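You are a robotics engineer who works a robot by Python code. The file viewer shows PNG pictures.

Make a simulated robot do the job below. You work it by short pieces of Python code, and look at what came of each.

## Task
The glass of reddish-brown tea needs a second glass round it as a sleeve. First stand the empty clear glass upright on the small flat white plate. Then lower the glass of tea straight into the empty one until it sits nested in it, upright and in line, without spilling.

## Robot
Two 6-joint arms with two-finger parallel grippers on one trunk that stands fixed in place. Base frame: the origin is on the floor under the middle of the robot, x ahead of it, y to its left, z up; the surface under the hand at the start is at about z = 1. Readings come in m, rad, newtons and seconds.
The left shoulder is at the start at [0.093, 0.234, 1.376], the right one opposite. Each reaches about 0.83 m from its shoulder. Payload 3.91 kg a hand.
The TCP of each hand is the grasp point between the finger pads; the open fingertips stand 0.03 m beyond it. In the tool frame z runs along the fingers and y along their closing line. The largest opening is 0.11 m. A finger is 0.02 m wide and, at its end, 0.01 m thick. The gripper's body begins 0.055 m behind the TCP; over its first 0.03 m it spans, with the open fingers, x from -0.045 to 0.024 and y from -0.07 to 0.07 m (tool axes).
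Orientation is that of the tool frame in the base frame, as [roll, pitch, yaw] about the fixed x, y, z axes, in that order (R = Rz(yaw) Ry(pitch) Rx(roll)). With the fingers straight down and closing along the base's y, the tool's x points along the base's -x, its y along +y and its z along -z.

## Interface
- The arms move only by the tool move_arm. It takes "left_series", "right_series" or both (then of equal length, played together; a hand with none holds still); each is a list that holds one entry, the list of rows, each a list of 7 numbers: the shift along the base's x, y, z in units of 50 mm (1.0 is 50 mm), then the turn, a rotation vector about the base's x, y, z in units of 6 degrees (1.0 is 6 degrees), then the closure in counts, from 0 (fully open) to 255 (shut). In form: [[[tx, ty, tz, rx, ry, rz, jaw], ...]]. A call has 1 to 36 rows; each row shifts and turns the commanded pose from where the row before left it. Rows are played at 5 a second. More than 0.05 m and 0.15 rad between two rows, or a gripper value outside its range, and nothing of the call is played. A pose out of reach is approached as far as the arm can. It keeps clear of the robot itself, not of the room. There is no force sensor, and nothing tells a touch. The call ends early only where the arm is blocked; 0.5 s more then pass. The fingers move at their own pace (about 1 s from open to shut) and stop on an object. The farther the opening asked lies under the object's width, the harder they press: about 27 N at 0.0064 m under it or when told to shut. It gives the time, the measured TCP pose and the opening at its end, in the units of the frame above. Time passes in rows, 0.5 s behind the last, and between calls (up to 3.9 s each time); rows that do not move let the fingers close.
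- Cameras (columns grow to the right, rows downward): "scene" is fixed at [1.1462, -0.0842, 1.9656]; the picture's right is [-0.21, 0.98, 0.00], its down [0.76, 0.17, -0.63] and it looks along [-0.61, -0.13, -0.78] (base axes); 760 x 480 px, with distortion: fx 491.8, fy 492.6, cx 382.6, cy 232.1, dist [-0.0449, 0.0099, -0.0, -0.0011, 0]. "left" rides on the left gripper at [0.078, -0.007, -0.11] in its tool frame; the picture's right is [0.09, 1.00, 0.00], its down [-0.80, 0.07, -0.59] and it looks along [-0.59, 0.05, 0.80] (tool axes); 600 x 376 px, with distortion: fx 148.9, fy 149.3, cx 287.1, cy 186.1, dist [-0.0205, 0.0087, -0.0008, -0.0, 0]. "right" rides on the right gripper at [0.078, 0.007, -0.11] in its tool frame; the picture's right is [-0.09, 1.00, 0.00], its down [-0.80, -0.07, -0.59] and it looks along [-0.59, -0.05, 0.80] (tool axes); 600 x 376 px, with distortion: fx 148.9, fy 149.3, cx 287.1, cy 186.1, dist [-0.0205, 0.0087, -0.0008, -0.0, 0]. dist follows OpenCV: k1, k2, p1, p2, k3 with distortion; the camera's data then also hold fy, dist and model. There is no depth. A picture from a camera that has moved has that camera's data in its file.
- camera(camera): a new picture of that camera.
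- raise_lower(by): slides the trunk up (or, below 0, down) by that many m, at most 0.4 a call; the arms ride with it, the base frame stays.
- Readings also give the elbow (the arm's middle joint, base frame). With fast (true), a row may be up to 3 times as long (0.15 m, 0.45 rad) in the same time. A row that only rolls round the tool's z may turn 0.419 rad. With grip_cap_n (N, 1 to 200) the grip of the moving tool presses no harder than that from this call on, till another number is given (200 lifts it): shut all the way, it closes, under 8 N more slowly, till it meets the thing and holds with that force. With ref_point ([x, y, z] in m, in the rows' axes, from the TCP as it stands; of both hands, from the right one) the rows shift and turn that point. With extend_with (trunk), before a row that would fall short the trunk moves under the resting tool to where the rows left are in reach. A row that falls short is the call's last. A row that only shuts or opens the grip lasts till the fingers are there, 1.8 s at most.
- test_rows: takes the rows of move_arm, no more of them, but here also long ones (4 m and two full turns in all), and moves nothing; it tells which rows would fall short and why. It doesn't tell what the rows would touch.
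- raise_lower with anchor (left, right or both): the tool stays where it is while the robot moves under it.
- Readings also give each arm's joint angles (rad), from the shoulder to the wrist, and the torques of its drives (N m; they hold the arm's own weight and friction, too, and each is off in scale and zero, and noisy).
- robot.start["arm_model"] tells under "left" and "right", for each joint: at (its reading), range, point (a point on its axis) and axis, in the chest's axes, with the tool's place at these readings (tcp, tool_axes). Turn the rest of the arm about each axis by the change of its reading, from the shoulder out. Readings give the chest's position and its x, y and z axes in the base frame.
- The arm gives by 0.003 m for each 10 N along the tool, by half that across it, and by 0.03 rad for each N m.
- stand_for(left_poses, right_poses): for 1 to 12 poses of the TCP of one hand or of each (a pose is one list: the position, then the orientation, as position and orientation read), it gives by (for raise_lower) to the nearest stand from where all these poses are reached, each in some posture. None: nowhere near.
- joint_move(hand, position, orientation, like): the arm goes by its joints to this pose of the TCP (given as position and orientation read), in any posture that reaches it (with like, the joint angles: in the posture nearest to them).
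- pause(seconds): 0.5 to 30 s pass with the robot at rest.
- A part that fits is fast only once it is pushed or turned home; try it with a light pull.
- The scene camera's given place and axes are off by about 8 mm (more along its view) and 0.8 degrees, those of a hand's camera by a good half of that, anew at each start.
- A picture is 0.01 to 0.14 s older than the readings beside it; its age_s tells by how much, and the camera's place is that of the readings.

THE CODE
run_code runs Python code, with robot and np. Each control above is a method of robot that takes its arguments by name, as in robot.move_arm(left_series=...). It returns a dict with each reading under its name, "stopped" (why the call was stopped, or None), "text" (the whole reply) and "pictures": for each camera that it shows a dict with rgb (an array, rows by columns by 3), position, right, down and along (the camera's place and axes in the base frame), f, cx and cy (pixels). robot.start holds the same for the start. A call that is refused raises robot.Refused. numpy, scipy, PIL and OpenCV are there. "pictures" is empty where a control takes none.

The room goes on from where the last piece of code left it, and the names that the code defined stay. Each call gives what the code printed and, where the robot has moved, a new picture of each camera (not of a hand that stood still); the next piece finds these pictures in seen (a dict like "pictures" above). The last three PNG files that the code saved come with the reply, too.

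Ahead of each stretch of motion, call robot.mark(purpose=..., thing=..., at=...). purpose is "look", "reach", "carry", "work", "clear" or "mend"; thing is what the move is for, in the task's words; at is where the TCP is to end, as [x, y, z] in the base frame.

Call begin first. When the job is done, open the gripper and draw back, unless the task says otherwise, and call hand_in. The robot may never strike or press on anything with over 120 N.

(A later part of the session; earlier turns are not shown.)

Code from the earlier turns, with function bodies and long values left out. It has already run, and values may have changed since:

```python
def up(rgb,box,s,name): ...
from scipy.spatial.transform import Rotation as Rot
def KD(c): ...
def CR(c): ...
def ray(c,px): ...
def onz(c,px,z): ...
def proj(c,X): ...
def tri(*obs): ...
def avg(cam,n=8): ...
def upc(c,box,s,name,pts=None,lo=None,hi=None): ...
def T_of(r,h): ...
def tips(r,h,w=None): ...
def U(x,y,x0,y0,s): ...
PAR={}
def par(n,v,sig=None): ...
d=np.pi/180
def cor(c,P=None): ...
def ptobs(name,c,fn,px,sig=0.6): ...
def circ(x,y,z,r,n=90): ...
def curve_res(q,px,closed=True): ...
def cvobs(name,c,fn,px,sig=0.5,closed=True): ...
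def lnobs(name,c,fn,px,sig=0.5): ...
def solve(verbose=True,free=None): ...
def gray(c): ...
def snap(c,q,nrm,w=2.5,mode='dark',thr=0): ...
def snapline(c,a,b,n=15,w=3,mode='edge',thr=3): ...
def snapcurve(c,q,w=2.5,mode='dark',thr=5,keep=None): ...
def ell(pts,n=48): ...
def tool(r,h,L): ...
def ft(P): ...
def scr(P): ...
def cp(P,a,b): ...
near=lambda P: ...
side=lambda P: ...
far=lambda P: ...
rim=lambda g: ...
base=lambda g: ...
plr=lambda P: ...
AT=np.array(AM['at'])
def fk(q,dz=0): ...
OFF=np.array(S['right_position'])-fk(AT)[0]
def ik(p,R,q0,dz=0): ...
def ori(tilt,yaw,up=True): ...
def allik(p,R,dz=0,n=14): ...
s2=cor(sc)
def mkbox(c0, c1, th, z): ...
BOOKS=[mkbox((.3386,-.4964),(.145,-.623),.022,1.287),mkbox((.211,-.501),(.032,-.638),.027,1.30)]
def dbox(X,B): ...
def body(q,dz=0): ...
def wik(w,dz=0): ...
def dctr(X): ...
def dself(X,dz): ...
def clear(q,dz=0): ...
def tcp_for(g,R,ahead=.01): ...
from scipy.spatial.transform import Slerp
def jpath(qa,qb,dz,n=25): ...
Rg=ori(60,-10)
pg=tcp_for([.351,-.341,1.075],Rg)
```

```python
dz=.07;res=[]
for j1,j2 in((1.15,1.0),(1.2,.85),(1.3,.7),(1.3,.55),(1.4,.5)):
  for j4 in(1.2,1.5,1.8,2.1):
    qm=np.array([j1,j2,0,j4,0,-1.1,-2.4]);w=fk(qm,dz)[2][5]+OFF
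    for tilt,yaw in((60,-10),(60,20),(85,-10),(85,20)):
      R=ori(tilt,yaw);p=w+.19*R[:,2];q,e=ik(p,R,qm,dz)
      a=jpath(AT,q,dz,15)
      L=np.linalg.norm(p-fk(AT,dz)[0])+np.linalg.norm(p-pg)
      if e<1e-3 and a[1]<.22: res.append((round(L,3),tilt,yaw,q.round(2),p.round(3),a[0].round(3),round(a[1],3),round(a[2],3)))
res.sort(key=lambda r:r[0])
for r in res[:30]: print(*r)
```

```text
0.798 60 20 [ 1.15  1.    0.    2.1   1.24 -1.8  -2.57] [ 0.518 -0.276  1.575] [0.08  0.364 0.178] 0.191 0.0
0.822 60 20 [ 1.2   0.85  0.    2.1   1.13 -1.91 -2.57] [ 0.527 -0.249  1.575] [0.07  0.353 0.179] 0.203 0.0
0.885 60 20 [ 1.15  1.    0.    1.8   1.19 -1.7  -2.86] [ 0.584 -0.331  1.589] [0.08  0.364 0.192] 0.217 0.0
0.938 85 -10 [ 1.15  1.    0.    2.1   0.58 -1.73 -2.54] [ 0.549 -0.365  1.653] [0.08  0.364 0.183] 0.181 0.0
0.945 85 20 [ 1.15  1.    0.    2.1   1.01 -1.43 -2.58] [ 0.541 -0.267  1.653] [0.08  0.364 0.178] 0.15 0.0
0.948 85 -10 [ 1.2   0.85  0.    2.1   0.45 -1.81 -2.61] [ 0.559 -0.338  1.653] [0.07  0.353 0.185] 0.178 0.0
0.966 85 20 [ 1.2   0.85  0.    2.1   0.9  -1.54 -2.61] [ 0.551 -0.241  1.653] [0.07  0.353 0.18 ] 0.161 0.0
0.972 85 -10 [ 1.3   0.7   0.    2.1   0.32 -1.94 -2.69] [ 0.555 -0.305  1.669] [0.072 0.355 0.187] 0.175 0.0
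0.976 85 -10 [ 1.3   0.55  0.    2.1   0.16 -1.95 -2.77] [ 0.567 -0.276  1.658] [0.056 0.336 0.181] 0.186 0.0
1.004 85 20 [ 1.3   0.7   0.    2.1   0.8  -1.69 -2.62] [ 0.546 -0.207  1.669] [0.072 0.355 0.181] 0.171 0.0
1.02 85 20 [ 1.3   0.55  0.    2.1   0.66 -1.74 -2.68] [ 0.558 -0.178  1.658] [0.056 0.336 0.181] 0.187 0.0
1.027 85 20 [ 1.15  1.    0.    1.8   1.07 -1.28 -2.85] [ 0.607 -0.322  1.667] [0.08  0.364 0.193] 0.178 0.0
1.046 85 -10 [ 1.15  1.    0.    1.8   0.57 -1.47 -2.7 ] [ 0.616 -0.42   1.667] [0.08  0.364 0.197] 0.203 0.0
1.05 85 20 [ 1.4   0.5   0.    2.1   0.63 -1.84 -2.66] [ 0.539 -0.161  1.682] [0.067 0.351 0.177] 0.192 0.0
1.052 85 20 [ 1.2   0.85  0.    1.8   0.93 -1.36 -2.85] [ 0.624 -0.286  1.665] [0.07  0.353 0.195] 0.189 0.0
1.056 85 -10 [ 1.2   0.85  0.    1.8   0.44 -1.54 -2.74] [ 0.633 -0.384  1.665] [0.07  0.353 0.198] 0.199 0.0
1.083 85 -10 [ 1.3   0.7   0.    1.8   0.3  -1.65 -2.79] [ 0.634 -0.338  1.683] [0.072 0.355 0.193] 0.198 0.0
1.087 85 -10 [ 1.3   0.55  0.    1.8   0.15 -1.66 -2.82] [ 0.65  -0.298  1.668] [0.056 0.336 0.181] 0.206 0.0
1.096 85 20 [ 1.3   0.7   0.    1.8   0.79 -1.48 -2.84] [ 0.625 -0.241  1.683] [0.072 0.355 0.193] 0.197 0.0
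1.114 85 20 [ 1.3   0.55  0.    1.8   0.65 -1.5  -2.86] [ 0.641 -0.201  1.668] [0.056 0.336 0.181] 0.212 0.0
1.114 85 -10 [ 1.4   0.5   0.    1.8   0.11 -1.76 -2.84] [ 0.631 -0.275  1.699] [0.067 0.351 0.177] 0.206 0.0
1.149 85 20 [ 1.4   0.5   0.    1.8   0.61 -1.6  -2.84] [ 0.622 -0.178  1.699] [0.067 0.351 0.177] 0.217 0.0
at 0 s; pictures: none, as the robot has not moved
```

```python
from scipy.interpolate import CubicSpline, PchipInterpolator
def mkpath(W,n,ease=True):
    """W: waypoints [x,y,z,tilt,yaw]; n rows, smooth in space and time"""
    W=np.array(W,float);w=np.array([1,1,1,.003,.003])
    s=np.r_[0,np.cumsum(np.linalg.norm(np.diff(W,axis=0)*w,axis=1))]
    f=PchipInterpolator(s,W);u=np.linspace(0,s[-1],400);D=f(u)
    a=np.r_[0,np.cumsum(np.linalg.norm(np.diff(D,axis=0)*w,axis=1))]
    t=np.arange(1,n+1)/n
    if ease:
        tt=np.linspace(0,1,1001);ea,eb=(.25,.3) if ease is True else ease
        v=np.sin(np.pi/2*np.minimum(1,np.minimum(tt/ea,(1-tt)/eb)));c=np.cumsum(v);t=np.interp(t,tt,c/c[-1])
    D=f(np.interp(t*a[-1],a,u))
    return [(r[:3],ori(r[3],r[4])) for r in D]
def sim(path,q,dz,show=3):
    out=[]
    for i,(p,R) in enumerate(path):
        q0=q;q,e=ik(p,R,q,dz);c=clear(q,dz);out.append(np.r_[e,c,np.abs(q-q0).max()])
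        if show and (i%show==show-1 or i==len(path)-1): print(i,p.round(3),'e%.3f'%e,q.round(2),c.round(3),'dq%.2f'%out[-1][-1])
    out=np.array(out);print('max err %.4f'%out[:,0].max(),'min clear',out[:,1:4].min(0),'max dq %.2f'%out[:,4].max());return q
def rows(p0,R0,path,jaw):
    out=[];jaw=np.broadcast_to(jaw,len(path))
    for (p,R),j in zip(path,jaw):
        out.append([*map(float,(p-p0)/.05),*map(float,Rot.from_matrix(R@R0.T).as_rotvec()/(6*d)),float(j)]);p0,R0=p,R
    return out
dz=.07
pm=np.array([.535,-.28,1.61]);Rm=ori(73,15)
qm,e=ik(pm,Rm,[1.15,1,0,2.1,1.1,-1.6,-2.57],dz);print(qm,e,jpath(AT,qm,dz))
W=[[*pm,73,15],[.585,-.225,1.50,70,5],[.565,-.25,1.33,66,-5],[.47,-.31,1.21,65,-10],[.385,-.343,1.15,65,-10]]
path=mkpath(W,20);q=sim(path,qm,dz,1)
Rg=ori(65,-10);pg=tcp_for([.351,-.341,1.078],Rg)
q=sim(mkpath([W[-1],[.355,-.341,1.115,65,-10],[*pg,65,-10]],6),q,dz,1)
```

```text
[ 1.1446  0.9909  0.      2.1256  1.0437 -1.6699 -2.5478] 4.582788618397635e-10 (array([0.0769, 0.3608, 0.1769]), np.float64(0.17256971642217325), np.float64(0.0))
0 [ 0.538 -0.277  1.606] e0.000 [ 1.14  0.96  0.    2.13  1.01 -1.69 -2.55] [0.073 0.356 0.213] dq0.03
1 [ 0.546 -0.268  1.595] e0.000 [ 1.14  0.88  0.    2.14  0.93 -1.74 -2.56] [0.065 0.342 0.208] dq0.08
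2 [ 0.558 -0.254  1.577] e0.000 [ 1.12  0.77  0.    2.16  0.8  -1.81 -2.6 ] [0.063 0.32  0.198] dq0.13
3 [ 0.572 -0.239  1.553] e0.000 [ 1.09  0.62  0.    2.17  0.63 -1.87 -2.66] [0.075 0.289 0.185] dq0.17
4 [ 0.583 -0.227  1.521] e0.000 [ 1.03  0.49  0.    2.18  0.45 -1.89 -2.73] [0.095 0.253 0.17 ] dq0.18
5 [ 0.585 -0.225  1.485] e0.000 [ 0.94  0.41  0.    2.22  0.31 -1.89 -2.78] [0.109 0.217 0.155] dq0.13
6 [ 0.583 -0.228  1.449] e0.000 [ 0.84  0.34  0.    2.25  0.21 -1.87 -2.82] [0.119 0.182 0.141] dq0.10
7 [ 0.579 -0.233  1.413] e0.000 [ 0.74  0.29  0.    2.28  0.13 -1.83 -2.86] [0.128 0.15  0.125] dq0.10
8 [ 0.574 -0.239  1.377] e0.000 [ 0.64  0.25  0.    2.3   0.05 -1.77 -2.89] [0.138 0.121 0.108] dq0.10
9 [ 0.568 -0.247  1.342] e0.000 [ 0.53  0.21  0.    2.31 -0.   -1.69 -2.91] [0.151 0.095 0.092] dq0.11
10 [ 0.557 -0.257  1.308] e0.000 [ 0.42  0.19  0.    2.32 -0.04 -1.6  -2.91] [0.152 0.073 0.078] dq0.11
11 [ 0.539 -0.27   1.28 ] e0.000 [ 0.3   0.19  0.    2.35 -0.05 -1.53 -2.9 ] [0.143 0.057 0.072] dq0.12
12 [ 0.516 -0.284  1.254] e0.000 [ 0.18  0.22  0.    2.39 -0.05 -1.45 -2.87] [0.137 0.047 0.073] dq0.12
13 [ 0.492 -0.299  1.23 ] e0.000 [ 0.06  0.26  0.    2.42 -0.04 -1.37 -2.83] [0.137 0.048 0.082] dq0.12
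14 [ 0.467 -0.312  1.207] e0.000 [-0.07  0.3   0.    2.43 -0.03 -1.26 -2.79] [0.121 0.06  0.091] dq0.13
15 [ 0.442 -0.323  1.187] e0.000 [-0.2   0.34  0.    2.44 -0.03 -1.14 -2.74] [0.104 0.079 0.099] dq0.13
16 [ 0.419 -0.331  1.17 ] e0.000 [-0.31  0.37  0.    2.45 -0.03 -1.04 -2.7 ] [0.093 0.102 0.105] dq0.11
17 [ 0.401 -0.338  1.159] e0.000 [-0.39  0.4   0.    2.45 -0.04 -0.96 -2.67] [0.088 0.121 0.109] dq0.08
18 [ 0.389 -0.342  1.152] e0.000 [-0.44  0.41  0.    2.44 -0.05 -0.91 -2.65] [0.087 0.132 0.111] dq0.05
19 [ 0.385 -0.343  1.15 ] e0.000 [-0.46  0.42  0.    2.44 -0.06 -0.89 -2.64] [0.087 0.135 0.111] dq0.02
max err 0.0000 min clear [0.0628 0.0473 0.0718] max dq 0.18
0 [ 0.379 -0.343  1.145] e0.000 [-0.49  0.4   0.    2.44 -0.07 -0.85 -2.64] [0.089 0.13  0.108] dq0.03
1 [ 0.367 -0.342  1.133] e0.000 [-0.54  0.37  0.    2.42 -0.08 -0.79 -2.66] [0.094 0.118 0.101] dq0.07
2 [ 0.357 -0.341  1.119] e0.000 [-0.58  0.34  0.    2.39 -0.09 -0.71 -2.68] [0.099 0.104 0.093] dq0.07
3 [ 0.349 -0.34   1.104] e0.000 [-0.61  0.31  0.    2.35 -0.09 -0.64 -2.71] [0.102 0.089 0.085] dq0.07
4 [ 0.344 -0.34   1.089] e0.000 [-0.63  0.28  0.    2.31 -0.1  -0.58 -2.73] [0.1   0.074 0.078] dq0.06
5 [ 0.342 -0.339  1.082] e0.000 [-0.64  0.27  0.    2.29 -0.1  -0.55 -2.74] [0.1   0.068 0.075] dq0.03
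max err 0.0000 min clear [0.0887 0.0677 0.0748] max dq 0.07
at 0 s; pictures: none, as the robot has not moved
```

```python
def eul(R): return [float(a) for a in Rot.from_matrix(R).as_euler('xyz')]
def st(r):
    print('stopped',r['stopped'],'t',r['time_s'],'p',r['right_position'],'w',r['right_grip_width'],'\n q',r['right_joint angles'],'tau',r['right_joint torques'],'elbow',r['right_elbow'],'chest',r['chest position'])
robot.mark(purpose='reach',thing='empty clear glass',at=[float(a) for a in pg])
r=robot.raise_lower(by=0.07);st(r)
r=robot.joint_move(hand='right',position=[float(a) for a in pm],orientation=eul(Rm),like=[float(a) for a in qm]);st(r)
print(r['text'])
```

```text
stopped None t 1.4 p [0.304, -0.3593, 1.4432] w 0.1101 
 q [0.386, 2.194, 0.0, 2.269, -0.846, 1.489, -2.499] tau [4.16, 9.77, 0.21, -3.95, -0.05, 0.0, -0.03] elbow [0.0559, -0.5175, 1.6434] chest [0.0054, -0.0021, 1.4392]
Traceback (most recent call last):
  File "code14", line 7, in <module>
    r=robot.joint_move(hand='right',position=[float(a) for a in pm],orientation=eul(Rm),like=[float(a) for a in qm]);st(r)
Refused: it found no way there; nothing moved
at 1 s; pictures: scene, right, left
```

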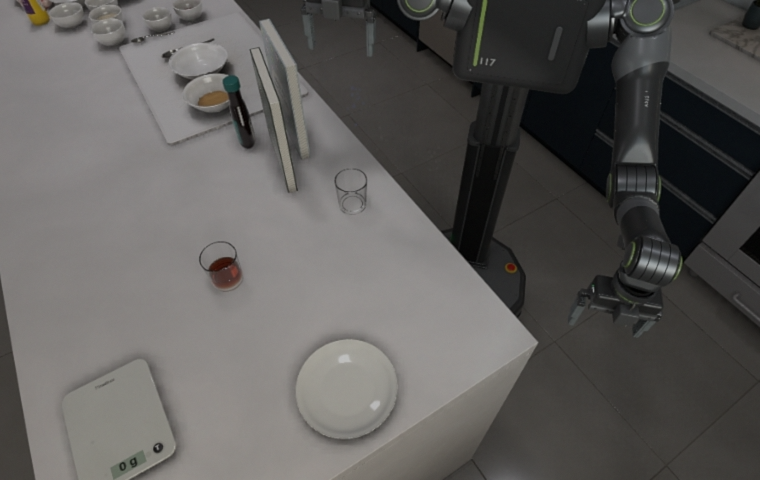

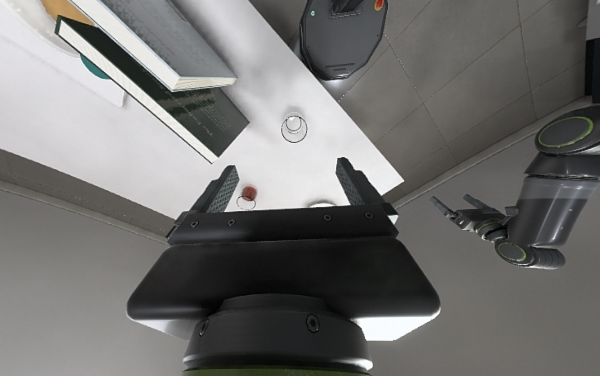

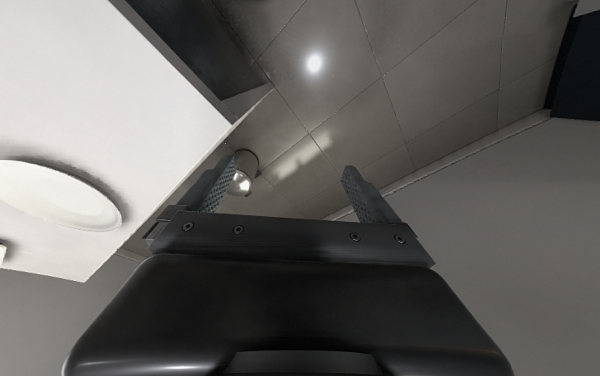

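```python
R1=r; P1=dict(seen)
p0,R0=T_of(r,'right')
t=robot.test_rows(right_series=[rows(p0,R0,[(pm,Rm)],0)]);print(t['text'])
qa=np.array(r['right_joint angles'])
for s in np.linspace(0,1,11):
    q=qa+(qm-qa)*s;p,R,pt=fk(q,dz);p=p+OFF
    print(round(s,1),p.round(3),R[:,2].round(2),'dev same fraction %.3f'%np.linalg.norm(p-(p0+(pm-p0)*s)))
print(robot.stand_for(right_poses=[[*map(float,pm),*eul(Rm)]])['text'])
```

```text
right hand would fall short: row 1 (row 1: joint 2 at its end (1 is at the shoulder); short by 0.021 m and 0.192 rad; another posture of the arm reaches the last pose; with extend_with the robot looks for a place from which the rows are in reach)
0.0 [ 0.304 -0.358  1.443] [ 0.  0. -1.] dev same fraction 0.001
0.1 [ 0.339 -0.284  1.468] [ 0.19  0.44 -0.88] dev same fraction 0.069
0.2 [ 0.365 -0.229  1.53 ] [ 0.32  0.77 -0.56] dev same fraction 0.127
0.3 [ 0.384 -0.208  1.611] [ 0.4   0.91 -0.14] dev same fraction 0.174
0.4 [ 0.401 -0.221  1.686] [0.46 0.85 0.26] dev same fraction 0.206
0.5 [ 0.424 -0.258  1.739] [0.55 0.65 0.53] dev same fraction 0.221
0.6 [ 0.455 -0.3    1.759] [0.67 0.41 0.62] dev same fraction 0.216
0.7 [ 0.492 -0.329  1.746] [0.82 0.22 0.54] dev same fraction 0.190
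0.8 [ 0.524 -0.333  1.709] [0.94 0.14 0.31] dev same fraction 0.142
0.9 [ 0.54  -0.313  1.66 ] [0.99 0.17 0.02] dev same fraction 0.077
1.0 [ 0.535 -0.28   1.61 ] [ 0.92  0.25 -0.29] dev same fraction 0.000
by: 0.0
at 1 s; pictures: scene
```

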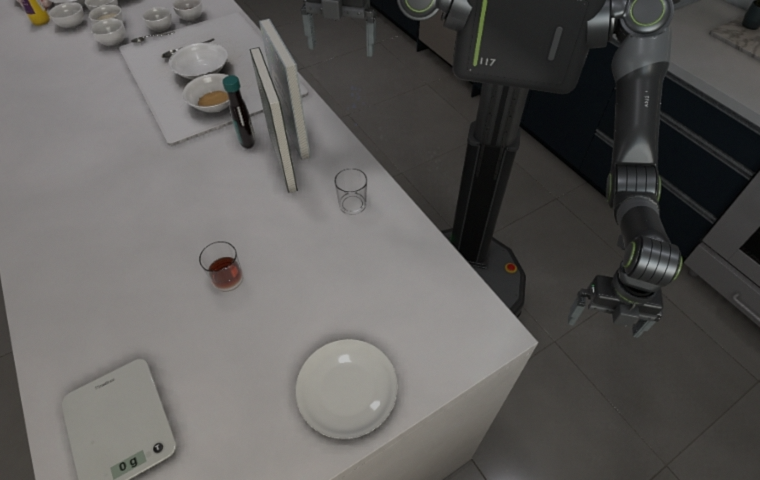

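```python
def dev(qa,qb,dz):
    s=np.linspace(0,1,13);Pp=np.array([fk(qa+(qb-qa)*t,dz)[0] for t in s])
    return np.linalg.norm(Pp-Pp[0]-s[:,None]*(Pp[-1]-Pp[0]),axis=1).max()
res=[]
for j1,j2 in((1.0,1.25),(1.1,1.1),(1.15,1.0),(1.2,.85)):
  for j4 in(1.9,2.1,2.3):
    q_=np.array([j1,j2,0,j4,.8,-1.4,-2.4]);w=fk(q_,dz)[2][5]+OFF
    for tilt in(70,80,90,100):
     for yaw in(0,20,40):
      R=ori(tilt,yaw);p=w+.19*R[:,2];q,e=ik(p,R,q_,dz)
      dv=dev(qa,q,dz)
      if e<1e-3 and dv<.19:
        a=jpath(qa,q,dz,12);L=np.linalg.norm(p-p0)+np.linalg.norm(p-pg)
        res.append((round(L,3),tilt,yaw,q.round(2),p.round(3),a[0].round(3),round(dv,3)))
res.sort(key=lambda r:r[0])
for x in res[:30]: print(*x)
```

```text
0.814 80 40 [ 1.    1.25  0.    2.3   1.45 -1.12 -2.54] [ 0.456 -0.214  1.604] [0.081 0.376 0.162] 0.182
0.843 80 40 [ 1.1   1.1   0.    2.3   1.38 -1.29 -2.51] [ 0.458 -0.196  1.613] [0.082 0.368 0.163] 0.188
0.863 90 20 [ 1.    1.25  0.    2.3   1.04 -1.21 -2.35] [ 0.491 -0.269  1.637] [0.081 0.376 0.163] 0.18
0.869 90 40 [ 1.    1.25  0.    2.3   1.33 -0.98 -2.48] [ 0.458 -0.212  1.637] [0.081 0.376 0.162] 0.165
0.888 90 20 [ 1.1   1.1   0.    2.3   0.99 -1.38 -2.38] [ 0.493 -0.251  1.646] [0.082 0.368 0.165] 0.185
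0.898 90 40 [ 1.1   1.1   0.    2.3   1.26 -1.15 -2.47] [ 0.46  -0.194  1.646] [0.082 0.368 0.163] 0.17
0.902 90 20 [ 1.15  1.    0.    2.3   0.94 -1.48 -2.41] [ 0.496 -0.238  1.649] [0.079 0.364 0.166] 0.187
0.91 100 0 [ 1.    1.25  0.    2.3   0.66 -1.36 -2.27] [ 0.5   -0.334  1.67 ] [0.081 0.376 0.166] 0.187
0.913 90 40 [ 1.    1.25  0.    2.1   1.47 -0.95 -2.72] [ 0.497 -0.249  1.659] [0.081 0.376 0.176] 0.174
0.916 100 20 [ 1.    1.25  0.    2.3   0.9  -1.09 -2.29] [ 0.489 -0.27   1.67 ] [0.081 0.376 0.163] 0.165
0.916 90 40 [ 1.15  1.    0.    2.3   1.21 -1.25 -2.47] [ 0.463 -0.181  1.649] [0.079 0.364 0.164] 0.173
0.921 100 40 [ 1.    1.25  0.    2.3   1.19 -0.85 -2.4 ] [ 0.456 -0.214  1.67 ] [0.081 0.376 0.162] 0.149
0.924 90 20 [ 1.    1.25  0.    2.1   1.11 -1.12 -2.54] [ 0.53  -0.306  1.659] [0.081 0.376 0.177] 0.184
0.929 100 0 [ 1.1   1.1   0.    2.3   0.61 -1.5  -2.37] [ 0.502 -0.316  1.679] [0.082 0.368 0.167] 0.19
0.939 90 40 [ 1.2   0.85  0.    2.3   1.12 -1.38 -2.48] [ 0.469 -0.16   1.649] [0.07  0.353 0.165] 0.178
0.94 100 20 [ 1.1   1.1   0.    2.3   0.86 -1.26 -2.35] [ 0.491 -0.252  1.679] [0.082 0.368 0.164] 0.17
0.945 90 40 [ 1.1   1.1   0.    2.1   1.35 -1.1  -2.68] [ 0.503 -0.227  1.667] [0.082 0.368 0.177] 0.177
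0.95 90 20 [ 1.1   1.1   0.    2.1   1.03 -1.27 -2.56] [ 0.536 -0.284  1.667] [0.082 0.368 0.178] 0.188
0.95 100 40 [ 1.1   1.1   0.    2.3   1.13 -1.02 -2.41] [ 0.458 -0.196  1.679] [0.082 0.368 0.163] 0.153
0.951 90 40 [ 1.    1.25  0.    1.9   1.61 -0.94 -2.97] [ 0.533 -0.293  1.671] [0.081 0.376 0.185] 0.188
0.954 100 20 [ 1.15  1.    0.    2.3   0.82 -1.35 -2.39] [ 0.493 -0.239  1.682] [0.079 0.364 0.165] 0.172
0.965 90 40 [ 1.15  1.    0.    2.1   1.28 -1.19 -2.67] [ 0.509 -0.21   1.67 ] [0.079 0.364 0.177] 0.18
0.966 100 40 [ 1.    1.25  0.    2.1   1.37 -0.79 -2.66] [ 0.495 -0.251  1.692] [0.081 0.376 0.177] 0.158
0.966 90 20 [ 1.15  1.    0.    2.1   0.96 -1.36 -2.57] [ 0.542 -0.267  1.67 ] [0.079 0.364 0.179] 0.189
0.967 100 40 [ 1.15  1.    0.    2.3   1.09 -1.12 -2.42] [ 0.461 -0.183  1.682] [0.079 0.364 0.163] 0.155
0.972 100 20 [ 1.2   0.85  0.    2.3   0.74 -1.46 -2.45] [ 0.5   -0.218  1.682] [0.07  0.353 0.167] 0.173
0.976 100 20 [ 1.    1.25  0.    2.1   0.99 -0.98 -2.48] [ 0.528 -0.307  1.692] [0.081 0.376 0.178] 0.169
0.983 100 0 [ 1.    1.25  0.    2.1   0.7  -1.2  -2.4 ] [ 0.539 -0.371  1.692] [0.081 0.376 0.18 ] 0.187
0.984 90 40 [ 1.1   1.1   0.    1.9   1.46 -1.07 -2.91] [ 0.545 -0.266  1.679] [0.082 0.368 0.186] 0.189
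0.988 100 40 [ 1.2   0.85  0.    2.3   1.01 -1.24 -2.45] [ 0.467 -0.162  1.682] [0.07  0.353 0.165] 0.159
at 1 s; pictures: none, as the robot has not moved
```

```python
pm=np.array([.462,-.197,1.646]);Rm=ori(90,38)
qm,e=ik(pm,Rm,[1.1,1.1,0,2.3,1.26,-1.15,-2.47],dz);print(qm,e,jpath(qa,qm,dz),dev(qa,qm,dz))
W=[[*pm,90,38],[.55,-.20,1.52,75,12],[.56,-.25,1.33,66,-5],[.47,-.31,1.21,65,-10],[.385,-.343,1.15,65,-10]]
path=mkpath(W,20);q=sim(path,qm,dz,2)
robot.mark(purpose='reach',thing='empty clear glass',at=[float(a) for a in pg])
r=robot.joint_move(hand='right',position=[float(a) for a in pm],orientation=eul(Rm),like=[float(a) for a in qm]);st(r)
print(r['text'])
```

```text
[ 1.108   1.0959  0.      2.3081  1.2292 -1.1837 -2.4448] 8.359921682319988e-10 (array([0.0824, 0.3694, 0.162 ]), np.float64(0.1103541915057775), np.float64(0.0)) 0.17157395946737494
1 [ 0.478 -0.197  1.632] e0.000 [ 1.12  1.    0.    2.31  1.14 -1.33 -2.45] [0.071 0.355 0.216] dq0.10
3 [ 0.517 -0.198  1.591] e0.000 [ 1.1   0.76  0.    2.31  0.89 -1.64 -2.53] [0.058 0.312 0.197] dq0.16
5 [ 0.549 -0.2    1.527] e0.000 [ 1.01  0.48  0.    2.32  0.52 -1.88 -2.69] [0.095 0.247 0.168] dq0.19
7 [ 0.556 -0.211  1.451] e0.000 [ 0.83  0.3   0.    2.35  0.21 -1.92 -2.84] [0.132 0.174 0.134] dq0.14
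9 [ 0.559 -0.234  1.375] e0.000 [ 0.62  0.22  0.    2.35  0.03 -1.79 -2.91] [0.148 0.113 0.101] dq0.11
11 [ 0.552 -0.263  1.299] e0.000 [ 0.38  0.2   0.    2.33 -0.04 -1.58 -2.9 ] [0.146 0.068 0.078] dq0.12
13 [ 0.503 -0.293  1.241] e0.000 [ 0.12  0.24  0.    2.4  -0.04 -1.41 -2.84] [0.135 0.046 0.079] dq0.14
15 [ 0.448 -0.32   1.191] e0.000 [-0.17  0.33  0.    2.44 -0.03 -1.17 -2.75] [0.108 0.074 0.098] dq0.14
17 [ 0.403 -0.337  1.16 ] e0.000 [-0.38  0.4   0.    2.44 -0.04 -0.97 -2.67] [0.089 0.119 0.108] dq0.09
19 [ 0.385 -0.343  1.15 ] e0.000 [-0.46  0.42  0.    2.44 -0.06 -0.89 -2.64] [0.087 0.135 0.111] dq0.02
max err 0.0000 min clear [0.0577 0.0464 0.0739] max dq 0.19
solution.py:74: UserWarning: Gimbal lock detected. Setting third angle to zero since it is not possible to uniquely determine all angles.
Traceback (most recent call last):
  File "code17", line 7, in <module>
    r=robot.joint_move(hand='right',position=[float(a) for a in pm],orientation=eul(Rm),like=[float(a) for a in qm]);st(r)
Refused: it found no way there; nothing moved
at 1 s; pictures: scene
```

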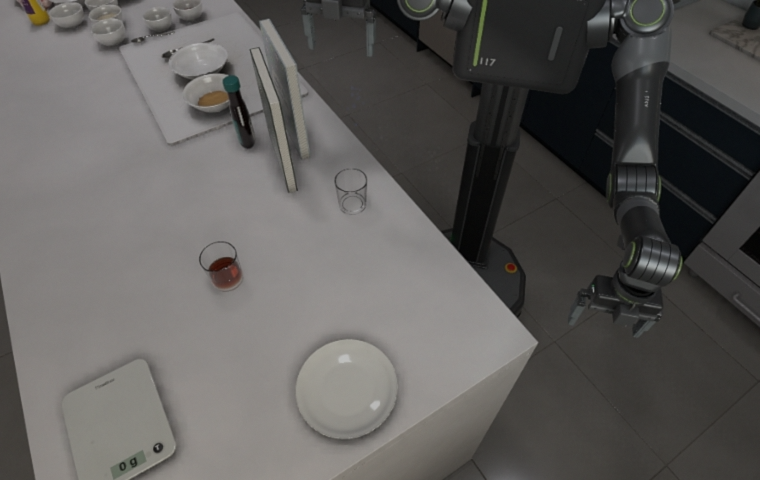

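```python
def fkp(q,dz): 
    p,R,_=fk(q,dz);return p+OFF,R
for n in(12,20):
    leg=[fkp(qa+(qm-qa)*s,dz) for s in np.arange(1,n+1)/n]
    print(n,'leg only:',robot.test_rows(right_series=[rows(p0,R0,leg,0)])['text'])
    print(n,'with descent:',robot.test_rows(right_series=[rows(p0,R0,leg+mkpath(W,14),0)])['text'])
print(fkp(qa,dz)[0],p0,Rot.from_matrix(fkp(qa,dz)[1]@R0.T).as_rotvec())
print([ (x[0].round(2),x[1][:,2].round(2)) for x in leg[::2]])
```

```text
12 leg only: right hand would fall short: row 7 (row 7: the arm can't take that pose from this posture; short by 0.01 m and 0.07 rad; another posture of the arm reaches the last pose; with extend_with the robot looks for a place from which the rows are in reach)
12 with descent: right hand would fall short: row 7 (row 7: the arm can't take that pose from this posture; short by 0.01 m and 0.07 rad; another posture of the arm reaches the last pose; with extend_with the robot looks for a place from which the rows are in reach)
20 leg only: right hand would fall short: row 9, 12 (row 9: joint 6 at its end (1 is at the shoulder); short by 0.031 m and 0.175 rad; another posture of the arm reaches the last pose; with extend_with the robot looks for a place from which the rows are in reach)
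20 with descent: right hand would fall short: row 9, 12 (row 9: joint 6 at its end (1 is at the shoulder); short by 0.031 m and 0.175 rad; another posture of the arm reaches the last pose; with extend_with the robot looks for a place from which the rows are in reach)
[ 0.304  -0.3579  1.4428] [ 0.304  -0.3593  1.4432] [-0.0008 -0.0047 -0.0006]
[(array([ 0.32, -0.32,  1.45]), array([ 0.07,  0.21, -0.97])), (array([ 0.33, -0.25,  1.48]), array([ 0.17,  0.59, -0.79])), (array([ 0.34, -0.21,  1.54]), array([ 0.23,  0.85, -0.47])), (array([ 0.35, -0.19,  1.61]), array([ 0.27,  0.96, -0.1 ])), (array([ 0.36, -0.19,  1.67]), array([0.33, 0.92, 0.23])), (array([ 0.38, -0.21,  1.72]), array([0.41, 0.79, 0.45])), (array([ 0.41, -0.23,  1.73]), array([0.53, 0.65, 0.54])), (array([ 0.44, -0.24,  1.73]), array([0.67, 0.55, 0.5 ])), (array([ 0.46, -0.23,  1.7 ]), array([0.77, 0.53, 0.35])), (array([ 0.47, -0.21,  1.67]), array([0.8 , 0.58, 0.13]))]
at 1 s; pictures: scene
```

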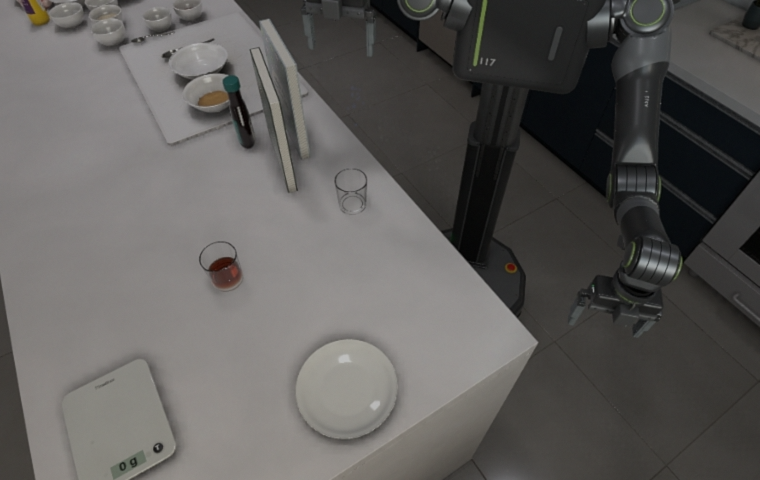

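```python
def info(qa,q):
    s=np.linspace(0,1,13);F=[fkp(qa+(q-qa)*t,dz) for t in s];Pp=np.array([f[0] for f in F])
    sl=Slerp([0,1],Rot.from_matrix([F[0][1],F[-1][1]]))(s).as_matrix()
    od=max(np.arccos(np.clip(f[1][:,2]@m[:,2],-1,1)) for f,m in zip(F,sl))
    return round(dev(qa,q,dz),3),round(Pp[:,2].max(),3),round(od/d)
res=[]
for j1,j2 in((.75,1.5),(.9,1.3),(1.0,1.2)):
  for j4 in(2.0,2.3):
    q_=np.array([j1,j2,0,j4,1.8,-1.,-2.6]);w=fk(q_,dz)[2][5]+OFF
    for tilt in(50,65,80):
     for yaw in(40,60,80):
      R=ori(tilt,yaw);p=w+.19*R[:,2];q,e=ik(p,R,q_,dz)
      if e<1e-3:
        a=jpath(qa,q,dz,8)
        res.append((info(qa,q),tilt,yaw,q.round(2),p.round(3),a[0].round(3)))
res.sort(key=lambda r:r[0][0])
for x in res[:30]: print(*x)
```

```text
(np.float64(0.169), np.float64(1.675), 52) 80 40 [ 0.75  1.5   0.    2.3   1.54 -0.78 -2.64] [ 0.46  -0.24   1.577] [0.101 0.389 0.161]
(np.float64(0.175), np.float64(1.696), 66) 80 60 [ 0.9   1.3   0.    2.3   1.84 -0.88 -2.88] [ 0.414 -0.181  1.587] [0.074 0.37  0.163]
(np.float64(0.178), np.float64(1.697), 59) 80 40 [ 0.9   1.3   0.    2.3   1.45 -1.02 -2.59] [ 0.464 -0.223  1.587] [0.074 0.37  0.163]
(np.float64(0.179), np.float64(1.71), 69) 80 60 [ 1.    1.2   0.    2.3   1.76 -0.99 -2.78] [ 0.412 -0.168  1.599] [0.075 0.366 0.163]
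(np.float64(0.183), np.float64(1.713), 64) 80 40 [ 1.    1.2   0.    2.3   1.41 -1.15 -2.55] [ 0.462 -0.21   1.599] [0.075 0.366 0.164]
(np.float64(0.194), np.float64(1.669), 63) 65 40 [ 0.75  1.5   0.    2.3   1.69 -1.02 -2.74] [ 0.449 -0.249  1.53 ] [0.101 0.389 0.162]
(np.float64(0.195), np.float64(1.731), 67) 80 40 [ 0.9   1.3   0.    2.    1.64 -1.01 -2.94] [ 0.52  -0.284  1.613] [0.074 0.37  0.183]
(np.float64(0.198), np.float64(1.745), 71) 80 40 [ 1.    1.2   0.    2.    1.55 -1.13 -2.88] [ 0.522 -0.267  1.626] [0.075 0.366 0.183]
(np.float64(0.203), np.float64(1.69), 76) 65 60 [ 0.9   1.3   0.    2.3   1.91 -1.13 -2.92] [ 0.407 -0.194  1.54 ] [0.074 0.37  0.164]
(np.float64(0.204), np.float64(1.691), 70) 65 40 [ 0.9   1.3   0.    2.3   1.59 -1.25 -2.65] [ 0.453 -0.232  1.54 ] [0.074 0.37  0.164]
(np.float64(0.207), np.float64(1.704), 79) 65 60 [ 1.    1.2   0.    2.3   1.86 -1.24 -2.82] [ 0.405 -0.181  1.552] [0.075 0.366 0.165]
(np.float64(0.21), np.float64(1.707), 74) 65 40 [ 1.    1.2   0.    2.3   1.56 -1.38 -2.59] [ 0.451 -0.22   1.552] [0.075 0.366 0.165]
(np.float64(0.22), np.float64(1.666), 74) 50 40 [ 0.75  1.5   0.    2.3   1.79 -1.26 -2.78] [ 0.428 -0.267  1.488] [0.101 0.389 0.164]
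(np.float64(0.221), np.float64(1.726), 78) 65 40 [ 0.9   1.3   0.    2.    1.69 -1.27 -2.96] [ 0.509 -0.294  1.565] [0.074 0.37  0.182]
(np.float64(0.225), np.float64(1.741), 81) 65 40 [ 1.    1.2   0.    2.    1.62 -1.38 -2.9 ] [ 0.511 -0.277  1.579] [0.075 0.366 0.182]
(np.float64(0.229), np.float64(1.683), 85) 50 60 [ 0.9   1.3   0.    2.3   1.97 -1.39 -2.94] [ 0.394 -0.217  1.498] [0.074 0.37  0.166]
(np.float64(0.23), np.float64(1.687), 80) 50 40 [ 0.9   1.3   0.    2.3   1.72 -1.48 -2.68] [ 0.432 -0.25   1.498] [0.074 0.37  0.167]
(np.float64(0.234), np.float64(1.697), 88) 50 60 [ 1.    1.2   0.    2.3   1.94 -1.49 -2.84] [ 0.392 -0.204  1.51 ] [0.075 0.366 0.167]
(np.float64(0.236), np.float64(1.701), 84) 50 40 [ 1.   1.2  0.   2.3  1.7 -1.6 -2.6] [ 0.43  -0.237  1.51 ] [0.075 0.366 0.168]
(np.float64(0.246), np.float64(1.72), 87) 50 40 [ 0.9   1.3   0.    2.    1.74 -1.53 -2.97] [ 0.488 -0.311  1.524] [0.074 0.37  0.181]
(np.float64(0.25), np.float64(1.733), 91) 50 40 [ 1.    1.2   0.    2.    1.68 -1.64 -2.9 ] [ 0.49  -0.294  1.537] [0.075 0.366 0.181]
at 1 s; pictures: none, as the robot has not moved
```

```python
C=[]
for (j1,j2,j4,tilt,yaw) in((.9,1.3,2.3,80,40),(.9,1.3,2.3,97,35),(.8,1.45,2.25,97,35),(.8,1.45,2.25,112,30)):
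    q_=np.array([j1,j2,0,j4,1.2,-.8,-2.5]);w=fk(q_,dz)[2][5]+OFF
    R=ori(tilt,yaw);p=w+.19*R[:,2];q,e=ik(p,R,q_,dz);C.append((p,R,q,tilt,yaw));print(p,q.round(2),e,info(qa,q),jpath(qa,q,dz,12)[0])
robot.mark(purpose='reach',thing='empty clear glass',at=[float(a) for a in pg])
for pm,Rm,qm,tm,ym in C:
    try:
        r=robot.joint_move(hand='right',position=[float(a) for a in pm],orientation=eul(Rm),like=[float(a) for a in qm]);st(r);print(r['text']);break
    except robot.Refused as ex: print('refused',tm,ym,ex)
```

```text
[ 0.4642 -0.2229  1.587 ] [ 0.9   1.3   0.    2.3   1.45 -1.02 -2.59] 3.353112398380365e-11 (np.float64(0.178), np.float64(1.697), 59) [0.074  0.37   0.1624]
[ 0.4754 -0.235   1.6431] [ 0.9   1.3   0.    2.3   1.14 -0.83 -2.4 ] 1.1545105238945699e-08 (np.float64(0.153), np.float64(1.705), 45) [0.0739 0.37   0.1624]
[ 0.4798 -0.2575  1.644 ] [ 0.8   1.45  0.    2.25  1.22 -0.65 -2.43] 4.084466476031153e-12 (np.float64(0.15), np.float64(1.697), 39) [0.0941 0.3867 0.1653]
[ 0.4778 -0.2775  1.692 ] [ 0.8   1.45  0.    2.25  0.76 -0.54 -2.07] 4.710838716077409e-13 (np.float64(0.133), np.float64(1.709), 24) [0.0941 0.3867 0.1665]
stopped None t 5.2 p [0.4667, -0.2241, 1.5861] w 0.1101 
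 q [0.182, 2.429, 0.0, 2.26, 1.552, 0.257, -2.349] tau [5.47, 7.8, 0.04, -4.14, -0.02, 0.68, -0.02] elbow [0.0678, -0.4634, 1.7058] chest [0.0061, -0.0005, 1.4391]
time_s: 5.2
left_position: [0.6411, 0.2337, 1.1478]
left_orientation: [3.14, -0.001, 3.141]
left_grip_width: 0.11
left_joint angles: [0.85, 0.197, 0.0, 1.19, 0.237, -2.018, 0.145]
left_joint torques: [19.24, 2.72, -0.51, 4.41, 0.0, -0.24, -0.02]
left_elbow: [0.3707, 0.2705, 1.2322]
right_position: [0.4667, -0.2241, 1.5861]
right_orientation: [-3.118, -1.397, 0.67]
right_grip_width: 0.1101
right_joint angles: [0.182, 2.429, 0.0, 2.26, 1.552, 0.257, -2.349]
right_joint torques: [5.47, 7.8, 0.04, -4.14, -0.02, 0.68, -0.02]
right_elbow: [0.0678, -0.4634, 1.7058]
trunk travel left (down, up): [-0.935, 0.005]
chest position: [0.0061, -0.0005, 1.4391]
chest axes: [[1.0, 0.0, -0.0038], [0.0, 1.0, 0.0008], [0.0038, -0.0008, 1.0]]
at 5 s; pictures: scene, right
```

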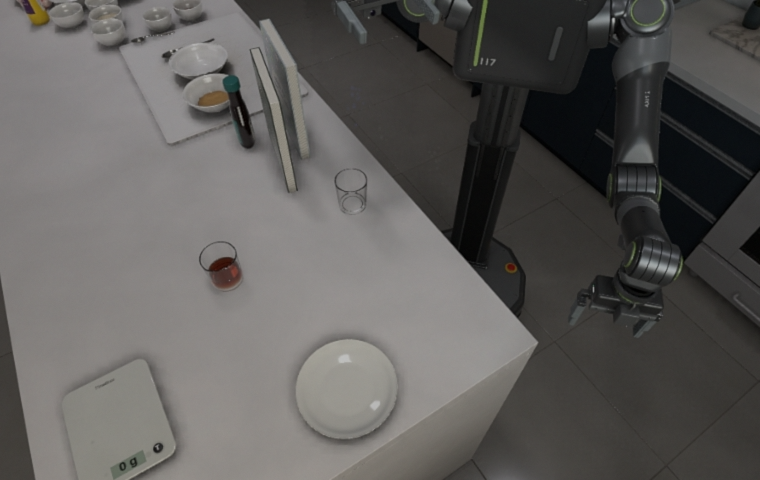

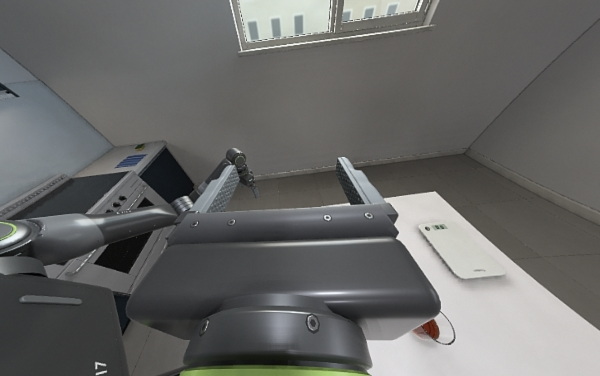

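```python
R2=r; P2=dict(seen)
qb=np.array(r['right_joint angles']);print('accepted one:',info(qa,qb), fkp(qb,dz)[0])
res=[]
for j1,j2 in((1.1,1.0),(1.2,.8),(1.25,.65),(1.3,.5)):
  for j4 in(1.8,2.0,2.2):
    q_=np.array([j1,j2,0,j4,.8,-1.4,-2.6]);w=fk(q_,dz)[2][5]+OFF
    alt=[x.round(2) for x in wik(w,dz) if x[1]>1.9 and x[2]>0]
    for tilt in(68,80):
     for yaw in(0,15,30):
      R=ori(tilt,yaw);p=w+.19*R[:,2];q,e=ik(p,R,q_,dz)
      if e<1e-3:
        a=jpath(qb,q,dz,14)
        res.append((info(qb,q),tilt,yaw,q.round(2),p.round(3),a[0].round(3),round(a[2],3),alt))
res.sort(key=lambda r:r[0][0])
for x in res[:40]: print(*x)
```

```text
accepted one: (np.float64(0.126), np.float64(1.599), 17) [ 0.4659 -0.2231  1.5872]
(np.float64(0.056), np.float64(1.615), 6) 80 0 [ 1.1   1.    0.    2.2   0.76 -1.72 -2.47] [ 0.536 -0.32   1.615] [0.067 0.351 0.188] 0.0 [array([0.07, 2.7 , 2.14])]
(np.float64(0.061), np.float64(1.593), 7) 68 0 [ 1.1   1.    0.    2.2   0.9  -1.89 -2.44] [ 0.525 -0.32   1.577] [0.067 0.351 0.188] 0.0 [array([0.07, 2.7 , 2.14])]
(np.float64(0.061), np.float64(1.615), 7) 80 15 [ 1.1   1.    0.    2.2   0.97 -1.57 -2.5 ] [ 0.53  -0.271  1.615] [0.067 0.351 0.188] 0.0 [array([0.07, 2.7 , 2.14])]
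(np.float64(0.066), np.float64(1.596), 8) 68 15 [ 1.1   1.    0.    2.2   1.09 -1.73 -2.49] [ 0.519 -0.274  1.577] [0.067 0.351 0.188] 0.0 [array([0.07, 2.7 , 2.14])]
(np.float64(0.067), np.float64(1.615), 9) 80 30 [ 1.1   1.    0.    2.2   1.18 -1.42 -2.56] [ 0.511 -0.226  1.615] [0.067 0.351 0.188] 0.0 [array([0.07, 2.7 , 2.14])]
(np.float64(0.071), np.float64(1.599), 10) 68 30 [ 1.1   1.    0.    2.2   1.29 -1.59 -2.57] [ 0.501 -0.232  1.577] [0.067 0.351 0.188] 0.0 [array([0.07, 2.7 , 2.14])]
(np.float64(0.072), np.float64(1.636), 10) 80 0 [ 1.1   1.    0.    2.    0.75 -1.58 -2.61] [ 0.582 -0.353  1.629] [0.067 0.351 0.188] 0.0 [array([-0.06,  2.71,  1.93])]
(np.float64(0.074), np.float64(1.624), 9) 80 0 [ 1.2   0.8   0.    2.2   0.62 -1.89 -2.55] [ 0.54  -0.286  1.624] [0.063 0.344 0.188] 0.0 [array([0.05, 2.89, 2.13])]
(np.float64(0.078), np.float64(1.634), 11) 80 15 [ 1.1   1.    0.    2.    0.98 -1.45 -2.67] [ 0.575 -0.304  1.629] [0.067 0.351 0.188] 0.0 [array([-0.06,  2.71,  1.93])]
(np.float64(0.078), np.float64(1.624), 9) 80 15 [ 1.2   0.8   0.    2.2   0.84 -1.75 -2.54] [ 0.534 -0.237  1.624] [0.063 0.344 0.188] 0.0 [array([0.05, 2.89, 2.13])]
(np.float64(0.079), np.float64(1.618), 12) 68 0 [ 1.1   1.    0.    2.    0.86 -1.76 -2.6 ] [ 0.571 -0.353  1.591] [0.067 0.351 0.188] 0.0 [array([-0.06,  2.71,  1.93])]
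(np.float64(0.083), np.float64(1.618), 13) 68 15 [ 1.1   1.    0.    2.    1.07 -1.64 -2.67] [ 0.565 -0.307  1.591] [0.067 0.351 0.188] 0.0 [array([-0.06,  2.71,  1.93])]
(np.float64(0.083), np.float64(1.597), 10) 68 15 [ 1.2   0.8   0.    2.2   0.96 -1.92 -2.51] [ 0.523 -0.24   1.586] [0.063 0.344 0.188] 0.001 [array([0.05, 2.89, 2.13])]
(np.float64(0.084), np.float64(1.624), 10) 80 30 [ 1.2   0.8   0.    2.2   1.05 -1.6  -2.56] [ 0.515 -0.192  1.624] [0.063 0.344 0.188] 0.0 [array([0.05, 2.89, 2.13])]
(np.float64(0.085), np.float64(1.634), 13) 80 30 [ 1.1   1.    0.    2.    1.21 -1.35 -2.75] [ 0.557 -0.259  1.629] [0.067 0.351 0.188] 0.0 [array([-0.06,  2.71,  1.93])]
(np.float64(0.086), np.float64(1.6), 11) 68 30 [ 1.2   0.8   0.    2.2   1.17 -1.78 -2.55] [ 0.506 -0.197  1.586] [0.063 0.344 0.188] 0.002 [array([0.05, 2.89, 2.13])]
(np.float64(0.089), np.float64(1.619), 15) 68 30 [ 1.1   1.    0.    2.    1.29 -1.54 -2.76] [ 0.547 -0.265  1.591] [0.067 0.351 0.188] 0.0 [array([-0.06,  2.71,  1.93])]
(np.float64(0.089), np.float64(1.626), 11) 80 0 [ 1.25  0.65  0.    2.2   0.48 -1.99 -2.62] [ 0.544 -0.258  1.626] [0.053 0.335 0.188] 0.0 [array([0.03, 3.03, 2.13])]
(np.float64(0.092), np.float64(1.626), 10) 80 15 [ 1.25  0.65  0.    2.2   0.72 -1.85 -2.59] [ 0.537 -0.21   1.626] [0.053 0.335 0.188] 0.0 [array([0.03, 3.03, 2.13])]
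(np.float64(0.093), np.float64(1.66), 15) 80 0 [ 1.1   1.    0.    1.8   0.76 -1.43 -2.74] [ 0.625 -0.391  1.634] [0.067 0.351 0.188] 0.0 [array([-0.21,  2.71,  1.72])]
(np.float64(0.093), np.float64(1.64), 13) 80 0 [ 1.2   0.8   0.    2.    0.59 -1.73 -2.67] [ 0.591 -0.31   1.638] [0.063 0.344 0.188] 0.0 [array([-0.09,  2.89,  1.92])]
(np.float64(0.097), np.float64(1.626), 11) 80 30 [ 1.25  0.65  0.    2.2   0.94 -1.72 -2.58] [ 0.519 -0.165  1.626] [0.053 0.335 0.188] 0.0 [array([0.03, 3.03, 2.13])]
(np.float64(0.098), np.float64(1.638), 13) 80 15 [ 1.2   0.8   0.    2.    0.82 -1.61 -2.69] [ 0.585 -0.261  1.638] [0.063 0.344 0.188] 0.0 [array([-0.09,  2.89,  1.92])]
(np.float64(0.099), np.float64(1.598), 12) 68 30 [ 1.25  0.65  0.    2.2   1.06 -1.89 -2.56] [ 0.509 -0.17   1.588] [0.053 0.335 0.188] 0.004 [array([0.03, 3.03, 2.13])]
(np.float64(0.1), np.float64(1.643), 17) 68 0 [ 1.1   1.    0.    1.8   0.84 -1.63 -2.75] [ 0.614 -0.391  1.595] [0.067 0.351 0.188] 0.0 [array([-0.21,  2.71,  1.72])]
(np.float64(0.1), np.float64(1.658), 15) 80 15 [ 1.1   1.    0.    1.8   1.01 -1.34 -2.83] [ 0.619 -0.343  1.634] [0.067 0.351 0.188] 0.0 [array([-0.21,  2.71,  1.72])]
(np.float64(0.1), np.float64(1.62), 15) 68 0 [ 1.2   0.8   0.    2.    0.69 -1.91 -2.64] [ 0.58 -0.31  1.6 ] [0.063 0.344 0.188] 0.0 [array([-0.09,  2.89,  1.92])]
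(np.float64(0.103), np.float64(1.619), 15) 68 15 [ 1.2   0.8   0.    2.    0.91 -1.8  -2.68] [ 0.574 -0.264  1.6  ] [0.063 0.344 0.188] 0.0 [array([-0.09,  2.89,  1.92])]
(np.float64(0.104), np.float64(1.638), 14) 80 30 [ 1.2   0.8   0.    2.    1.05 -1.5  -2.74] [ 0.566 -0.216  1.638] [0.063 0.344 0.188] 0.0 [array([-0.09,  2.89,  1.92])]
(np.float64(0.105), np.float64(1.641), 18) 68 15 [ 1.1   1.    0.    1.8   1.07 -1.54 -2.84] [ 0.608 -0.346  1.595] [0.067 0.351 0.188] 0.0 [array([-0.21,  2.71,  1.72])]
(np.float64(0.106), np.float64(1.656), 17) 80 30 [ 1.1   1.    0.    1.8   1.26 -1.28 -2.95] [ 0.6   -0.298  1.634] [0.067 0.351 0.188] 0.0 [array([-0.21,  2.71,  1.72])]
(np.float64(0.106), np.float64(1.63), 12) 80 15 [ 1.3   0.5   0.    2.2   0.59 -1.95 -2.64] [ 0.536 -0.18   1.63 ] [0.044 0.326 0.177] 0.0 []
(np.float64(0.107), np.float64(1.619), 16) 68 30 [ 1.2   0.8   0.    2.    1.14 -1.7  -2.74] [ 0.556 -0.222  1.6  ] [0.063 0.344 0.188] 0.0 [array([-0.09,  2.89,  1.92])]
(np.float64(0.109), np.float64(1.641), 15) 80 0 [ 1.25  0.65  0.    2.    0.45 -1.81 -2.72] [ 0.597 -0.275  1.64 ] [0.053 0.335 0.188] 0.0 [array([-0.11,  3.03,  1.92])]
(np.float64(0.11), np.float64(1.64), 19) 68 30 [ 1.1   1.    0.    1.8   1.3  -1.49 -2.95] [ 0.59  -0.303  1.595] [0.067 0.351 0.188] 0.0 [array([-0.21,  2.71,  1.72])]
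(np.float64(0.11), np.float64(1.63), 12) 80 30 [ 1.3   0.5   0.    2.2   0.82 -1.83 -2.61] [ 0.518 -0.135  1.63 ] [0.044 0.326 0.177] 0.0 []
(np.float64(0.113), np.float64(1.64), 15) 80 15 [ 1.25  0.65  0.    2.    0.69 -1.7  -2.72] [ 0.591 -0.227  1.64 ] [0.053 0.335 0.188] 0.0 [array([-0.11,  3.03,  1.92])]
(np.float64(0.113), np.float64(1.597), 13) 68 30 [ 1.3   0.5   0.    2.2   0.94 -2.   -2.57] [ 0.508 -0.14   1.591] [0.044 0.326 0.177] 0.003 []
(np.float64(0.115), np.float64(1.662), 17) 80 0 [ 1.2   0.8   0.    1.8   0.58 -1.56 -2.78] [ 0.641 -0.339  1.642] [0.063 0.344 0.188] 0.0 [array([-0.25,  2.89,  1.71])]
(np.float64(0.117), np.float64(1.619), 17) 68 0 [ 1.25  0.65  0.    2.    0.55 -2.   -2.69] [ 0.586 -0.275  1.602] [0.053 0.335 0.188] 0.0 [array([-0.11,  3.03,  1.92])]
at 5 s; pictures: none, as the robot has not moved
```

```python
q_=np.array([1.2,.9,0,2.15,.9,-1.7,-2.55]);w=fk(q_,dz)[2][5]+OFF
tm,ym=76,15;Rm=ori(tm,ym);pm=w+.19*Rm[:,2];qm,e=ik(pm,Rm,q_,dz);print(pm,qm,info(qb,qm),jpath(qb,qm,dz))
robot.mark(purpose='reach',thing='empty clear glass',at=[float(a) for a in pg])
r=robot.joint_move(hand='right',position=[float(a) for a in pm],orientation=eul(Rm),like=[float(a) for a in qm]);st(r)
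```

```text
[ 0.533  -0.259   1.6237] [ 1.1999  0.9001  0.      2.15    0.9581 -1.7289 -2.5376] (np.float64(0.076), np.float64(1.624), 9) (array([0.075 , 0.3595, 0.1881]), np.float64(0.06811044785177132), np.float64(0.0))
Traceback (most recent call last):
  File "code22", line 5, in <module>
    r=robot.joint_move(hand='right',position=[float(a) for a in pm],orientation=eul(Rm),like=[float(a) for a in qm]);st(r)
Refused: it found no way there; nothing moved
at 5 s; pictures: scene
```

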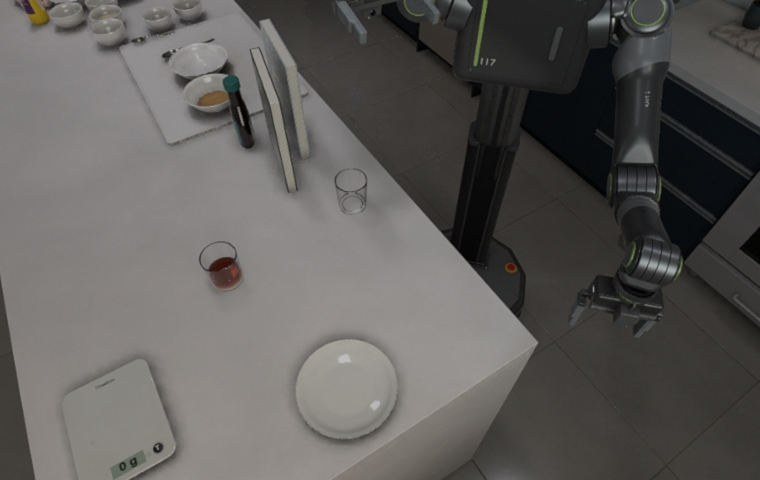

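```python
C=[]
for (j1,j2,j4,tilt,yaw) in((1.35,1.05,2.2,85,20),(1.5,1.05,2.15,88,20),(1.7,1.05,2.0,88,20),(1.9,1.05,1.9,88,20),(1.7,1.05,2.3,88,20)):
    q_=np.array([j1,j2,0,j4,1.0,-1.6,-2.5]);F=fk(q_,dz)[2];w=F[5]+OFF
    R=ori(tilt,yaw);p=w+.19*R[:,2];q,e=ik(p,R,q_,dz);C.append((p,R,q,tilt,yaw));print(p,q.round(2),round(e,4),info(qb,q),jpath(qb,q,dz,16)[0],'elbow',F[3],[x.round(2) for x in wik(w,dz) if x[1]>1.9 and x[2]>0])
pb,Rb=T_of(r,'right')
for p,R,q,_,_ in C[:3]+[(pm,Rm,qm,0,0)]:
    print(robot.test_rows(right_series=[rows(pb,Rb,[(p,R)],0)])['text'])
```

```text
[ 0.4712 -0.2466  1.6928] [ 1.35  1.05  0.    2.2   1.12 -1.63 -2.41] 0.0 (np.float64(0.062), np.float64(1.693), 8) [0.1099 0.3949 0.1881] elbow [ 0.3372 -0.484   1.4832] [array([0.36, 2.66, 2.14])]
[ 0.4448 -0.2463  1.7392] [ 1.5   1.05  0.    2.15  1.15 -1.7  -2.4 ] 0.0 (np.float64(0.067), np.float64(1.739), 9) [0.126  0.3965 0.1881] elbow [ 0.3399 -0.4744  1.5212] [array([0.48, 2.66, 2.09])]
[ 0.4142 -0.2608  1.7971] [ 1.7   1.05  0.    2.    1.21 -1.81 -2.46] 0.0 (np.float64(0.084), np.float64(1.797), 14) [0.1423 0.3965 0.1881] elbow [ 0.3344 -0.4615  1.5716] [array([0.58, 2.66, 1.93])]
[ 0.3642 -0.2706  1.8391] [ 1.9   1.05  0.    1.9   1.26 -1.95 -2.47] 0.0 (np.float64(0.098), np.float64(1.839), 17) [0.1546 0.3965 0.1881] elbow [ 0.3187 -0.4491  1.6199] [array([0.71, 2.66, 1.83])]
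[ 0.3673 -0.2202  1.7363] [ 1.7   1.05  0.    2.3   1.29 -1.9  -2.16] 0.0 (np.float64(0.057), np.float64(1.736), 6) [0.1423 0.3965 0.1881] elbow [ 0.3344 -0.4615  1.5716] []
right hand would fall short: row 1 (row 1: joint 2 at its end (1 is at the shoulder); short by 0.036 m and 0.122 rad; another posture of the arm reaches the last pose; with extend_with the robot looks for a place from which the rows are in reach)
right hand would fall short: row 1 (row 1: joint 2 at its end (1 is at the shoulder); short by 0.045 m and 0.105 rad; another posture of the arm reaches the last pose; with extend_with the robot looks for a place from which the rows are in reach)
right hand would fall short: row 1 (row 1: joint 2 at its end (1 is at the shoulder); short by 0.051 m and 0.087 rad; another posture of the arm reaches the last pose; with extend_with the robot looks for a place from which the rows are in reach)
right hand would fall short: row 1 (row 1: joint 2 at its end (1 is at the shoulder); short by 0.055 m and 0.279 rad; another posture of the arm reaches the last pose; with extend_with the robot looks for a place from which the rows are in reach)
at 5 s; pictures: scene
```

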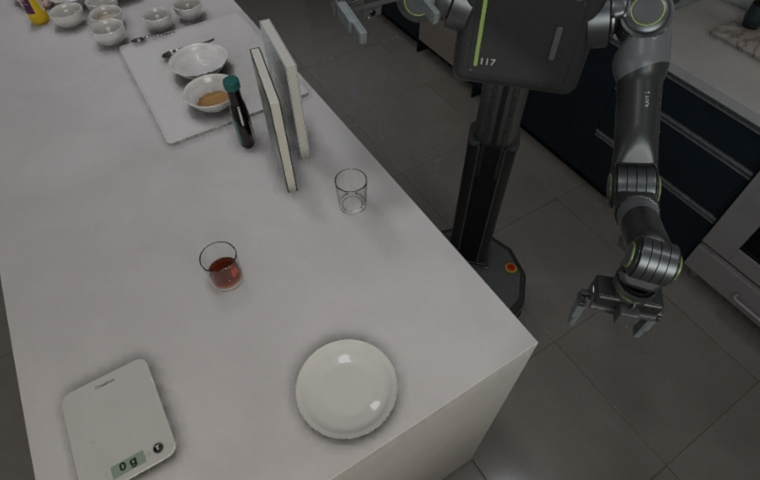

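```python
robot.mark(purpose='reach',thing='empty clear glass',at=[float(a) for a in pg])
for pm,Rm,qm,tm,ym in [C[0],C[1],C[4]]:
    try:
        r=robot.joint_move(hand='right',position=[float(a) for a in pm],orientation=eul(Rm),like=[float(a) for a in qm]);st(r);break
    except robot.Refused as ex: print('refused',qm,ex)
```

```text
refused [ 1.3499  1.0502  0.      2.2     1.1244 -1.6311 -2.4126] it found no way there; nothing moved
refused [ 1.4999  1.0502  0.      2.15    1.1514 -1.6954 -2.4034] it found no way there; nothing moved
refused [ 1.6998  1.0503  0.      2.3     1.2942 -1.9021 -2.1649] it found no way there; nothing moved
at 5 s; pictures: scene
```

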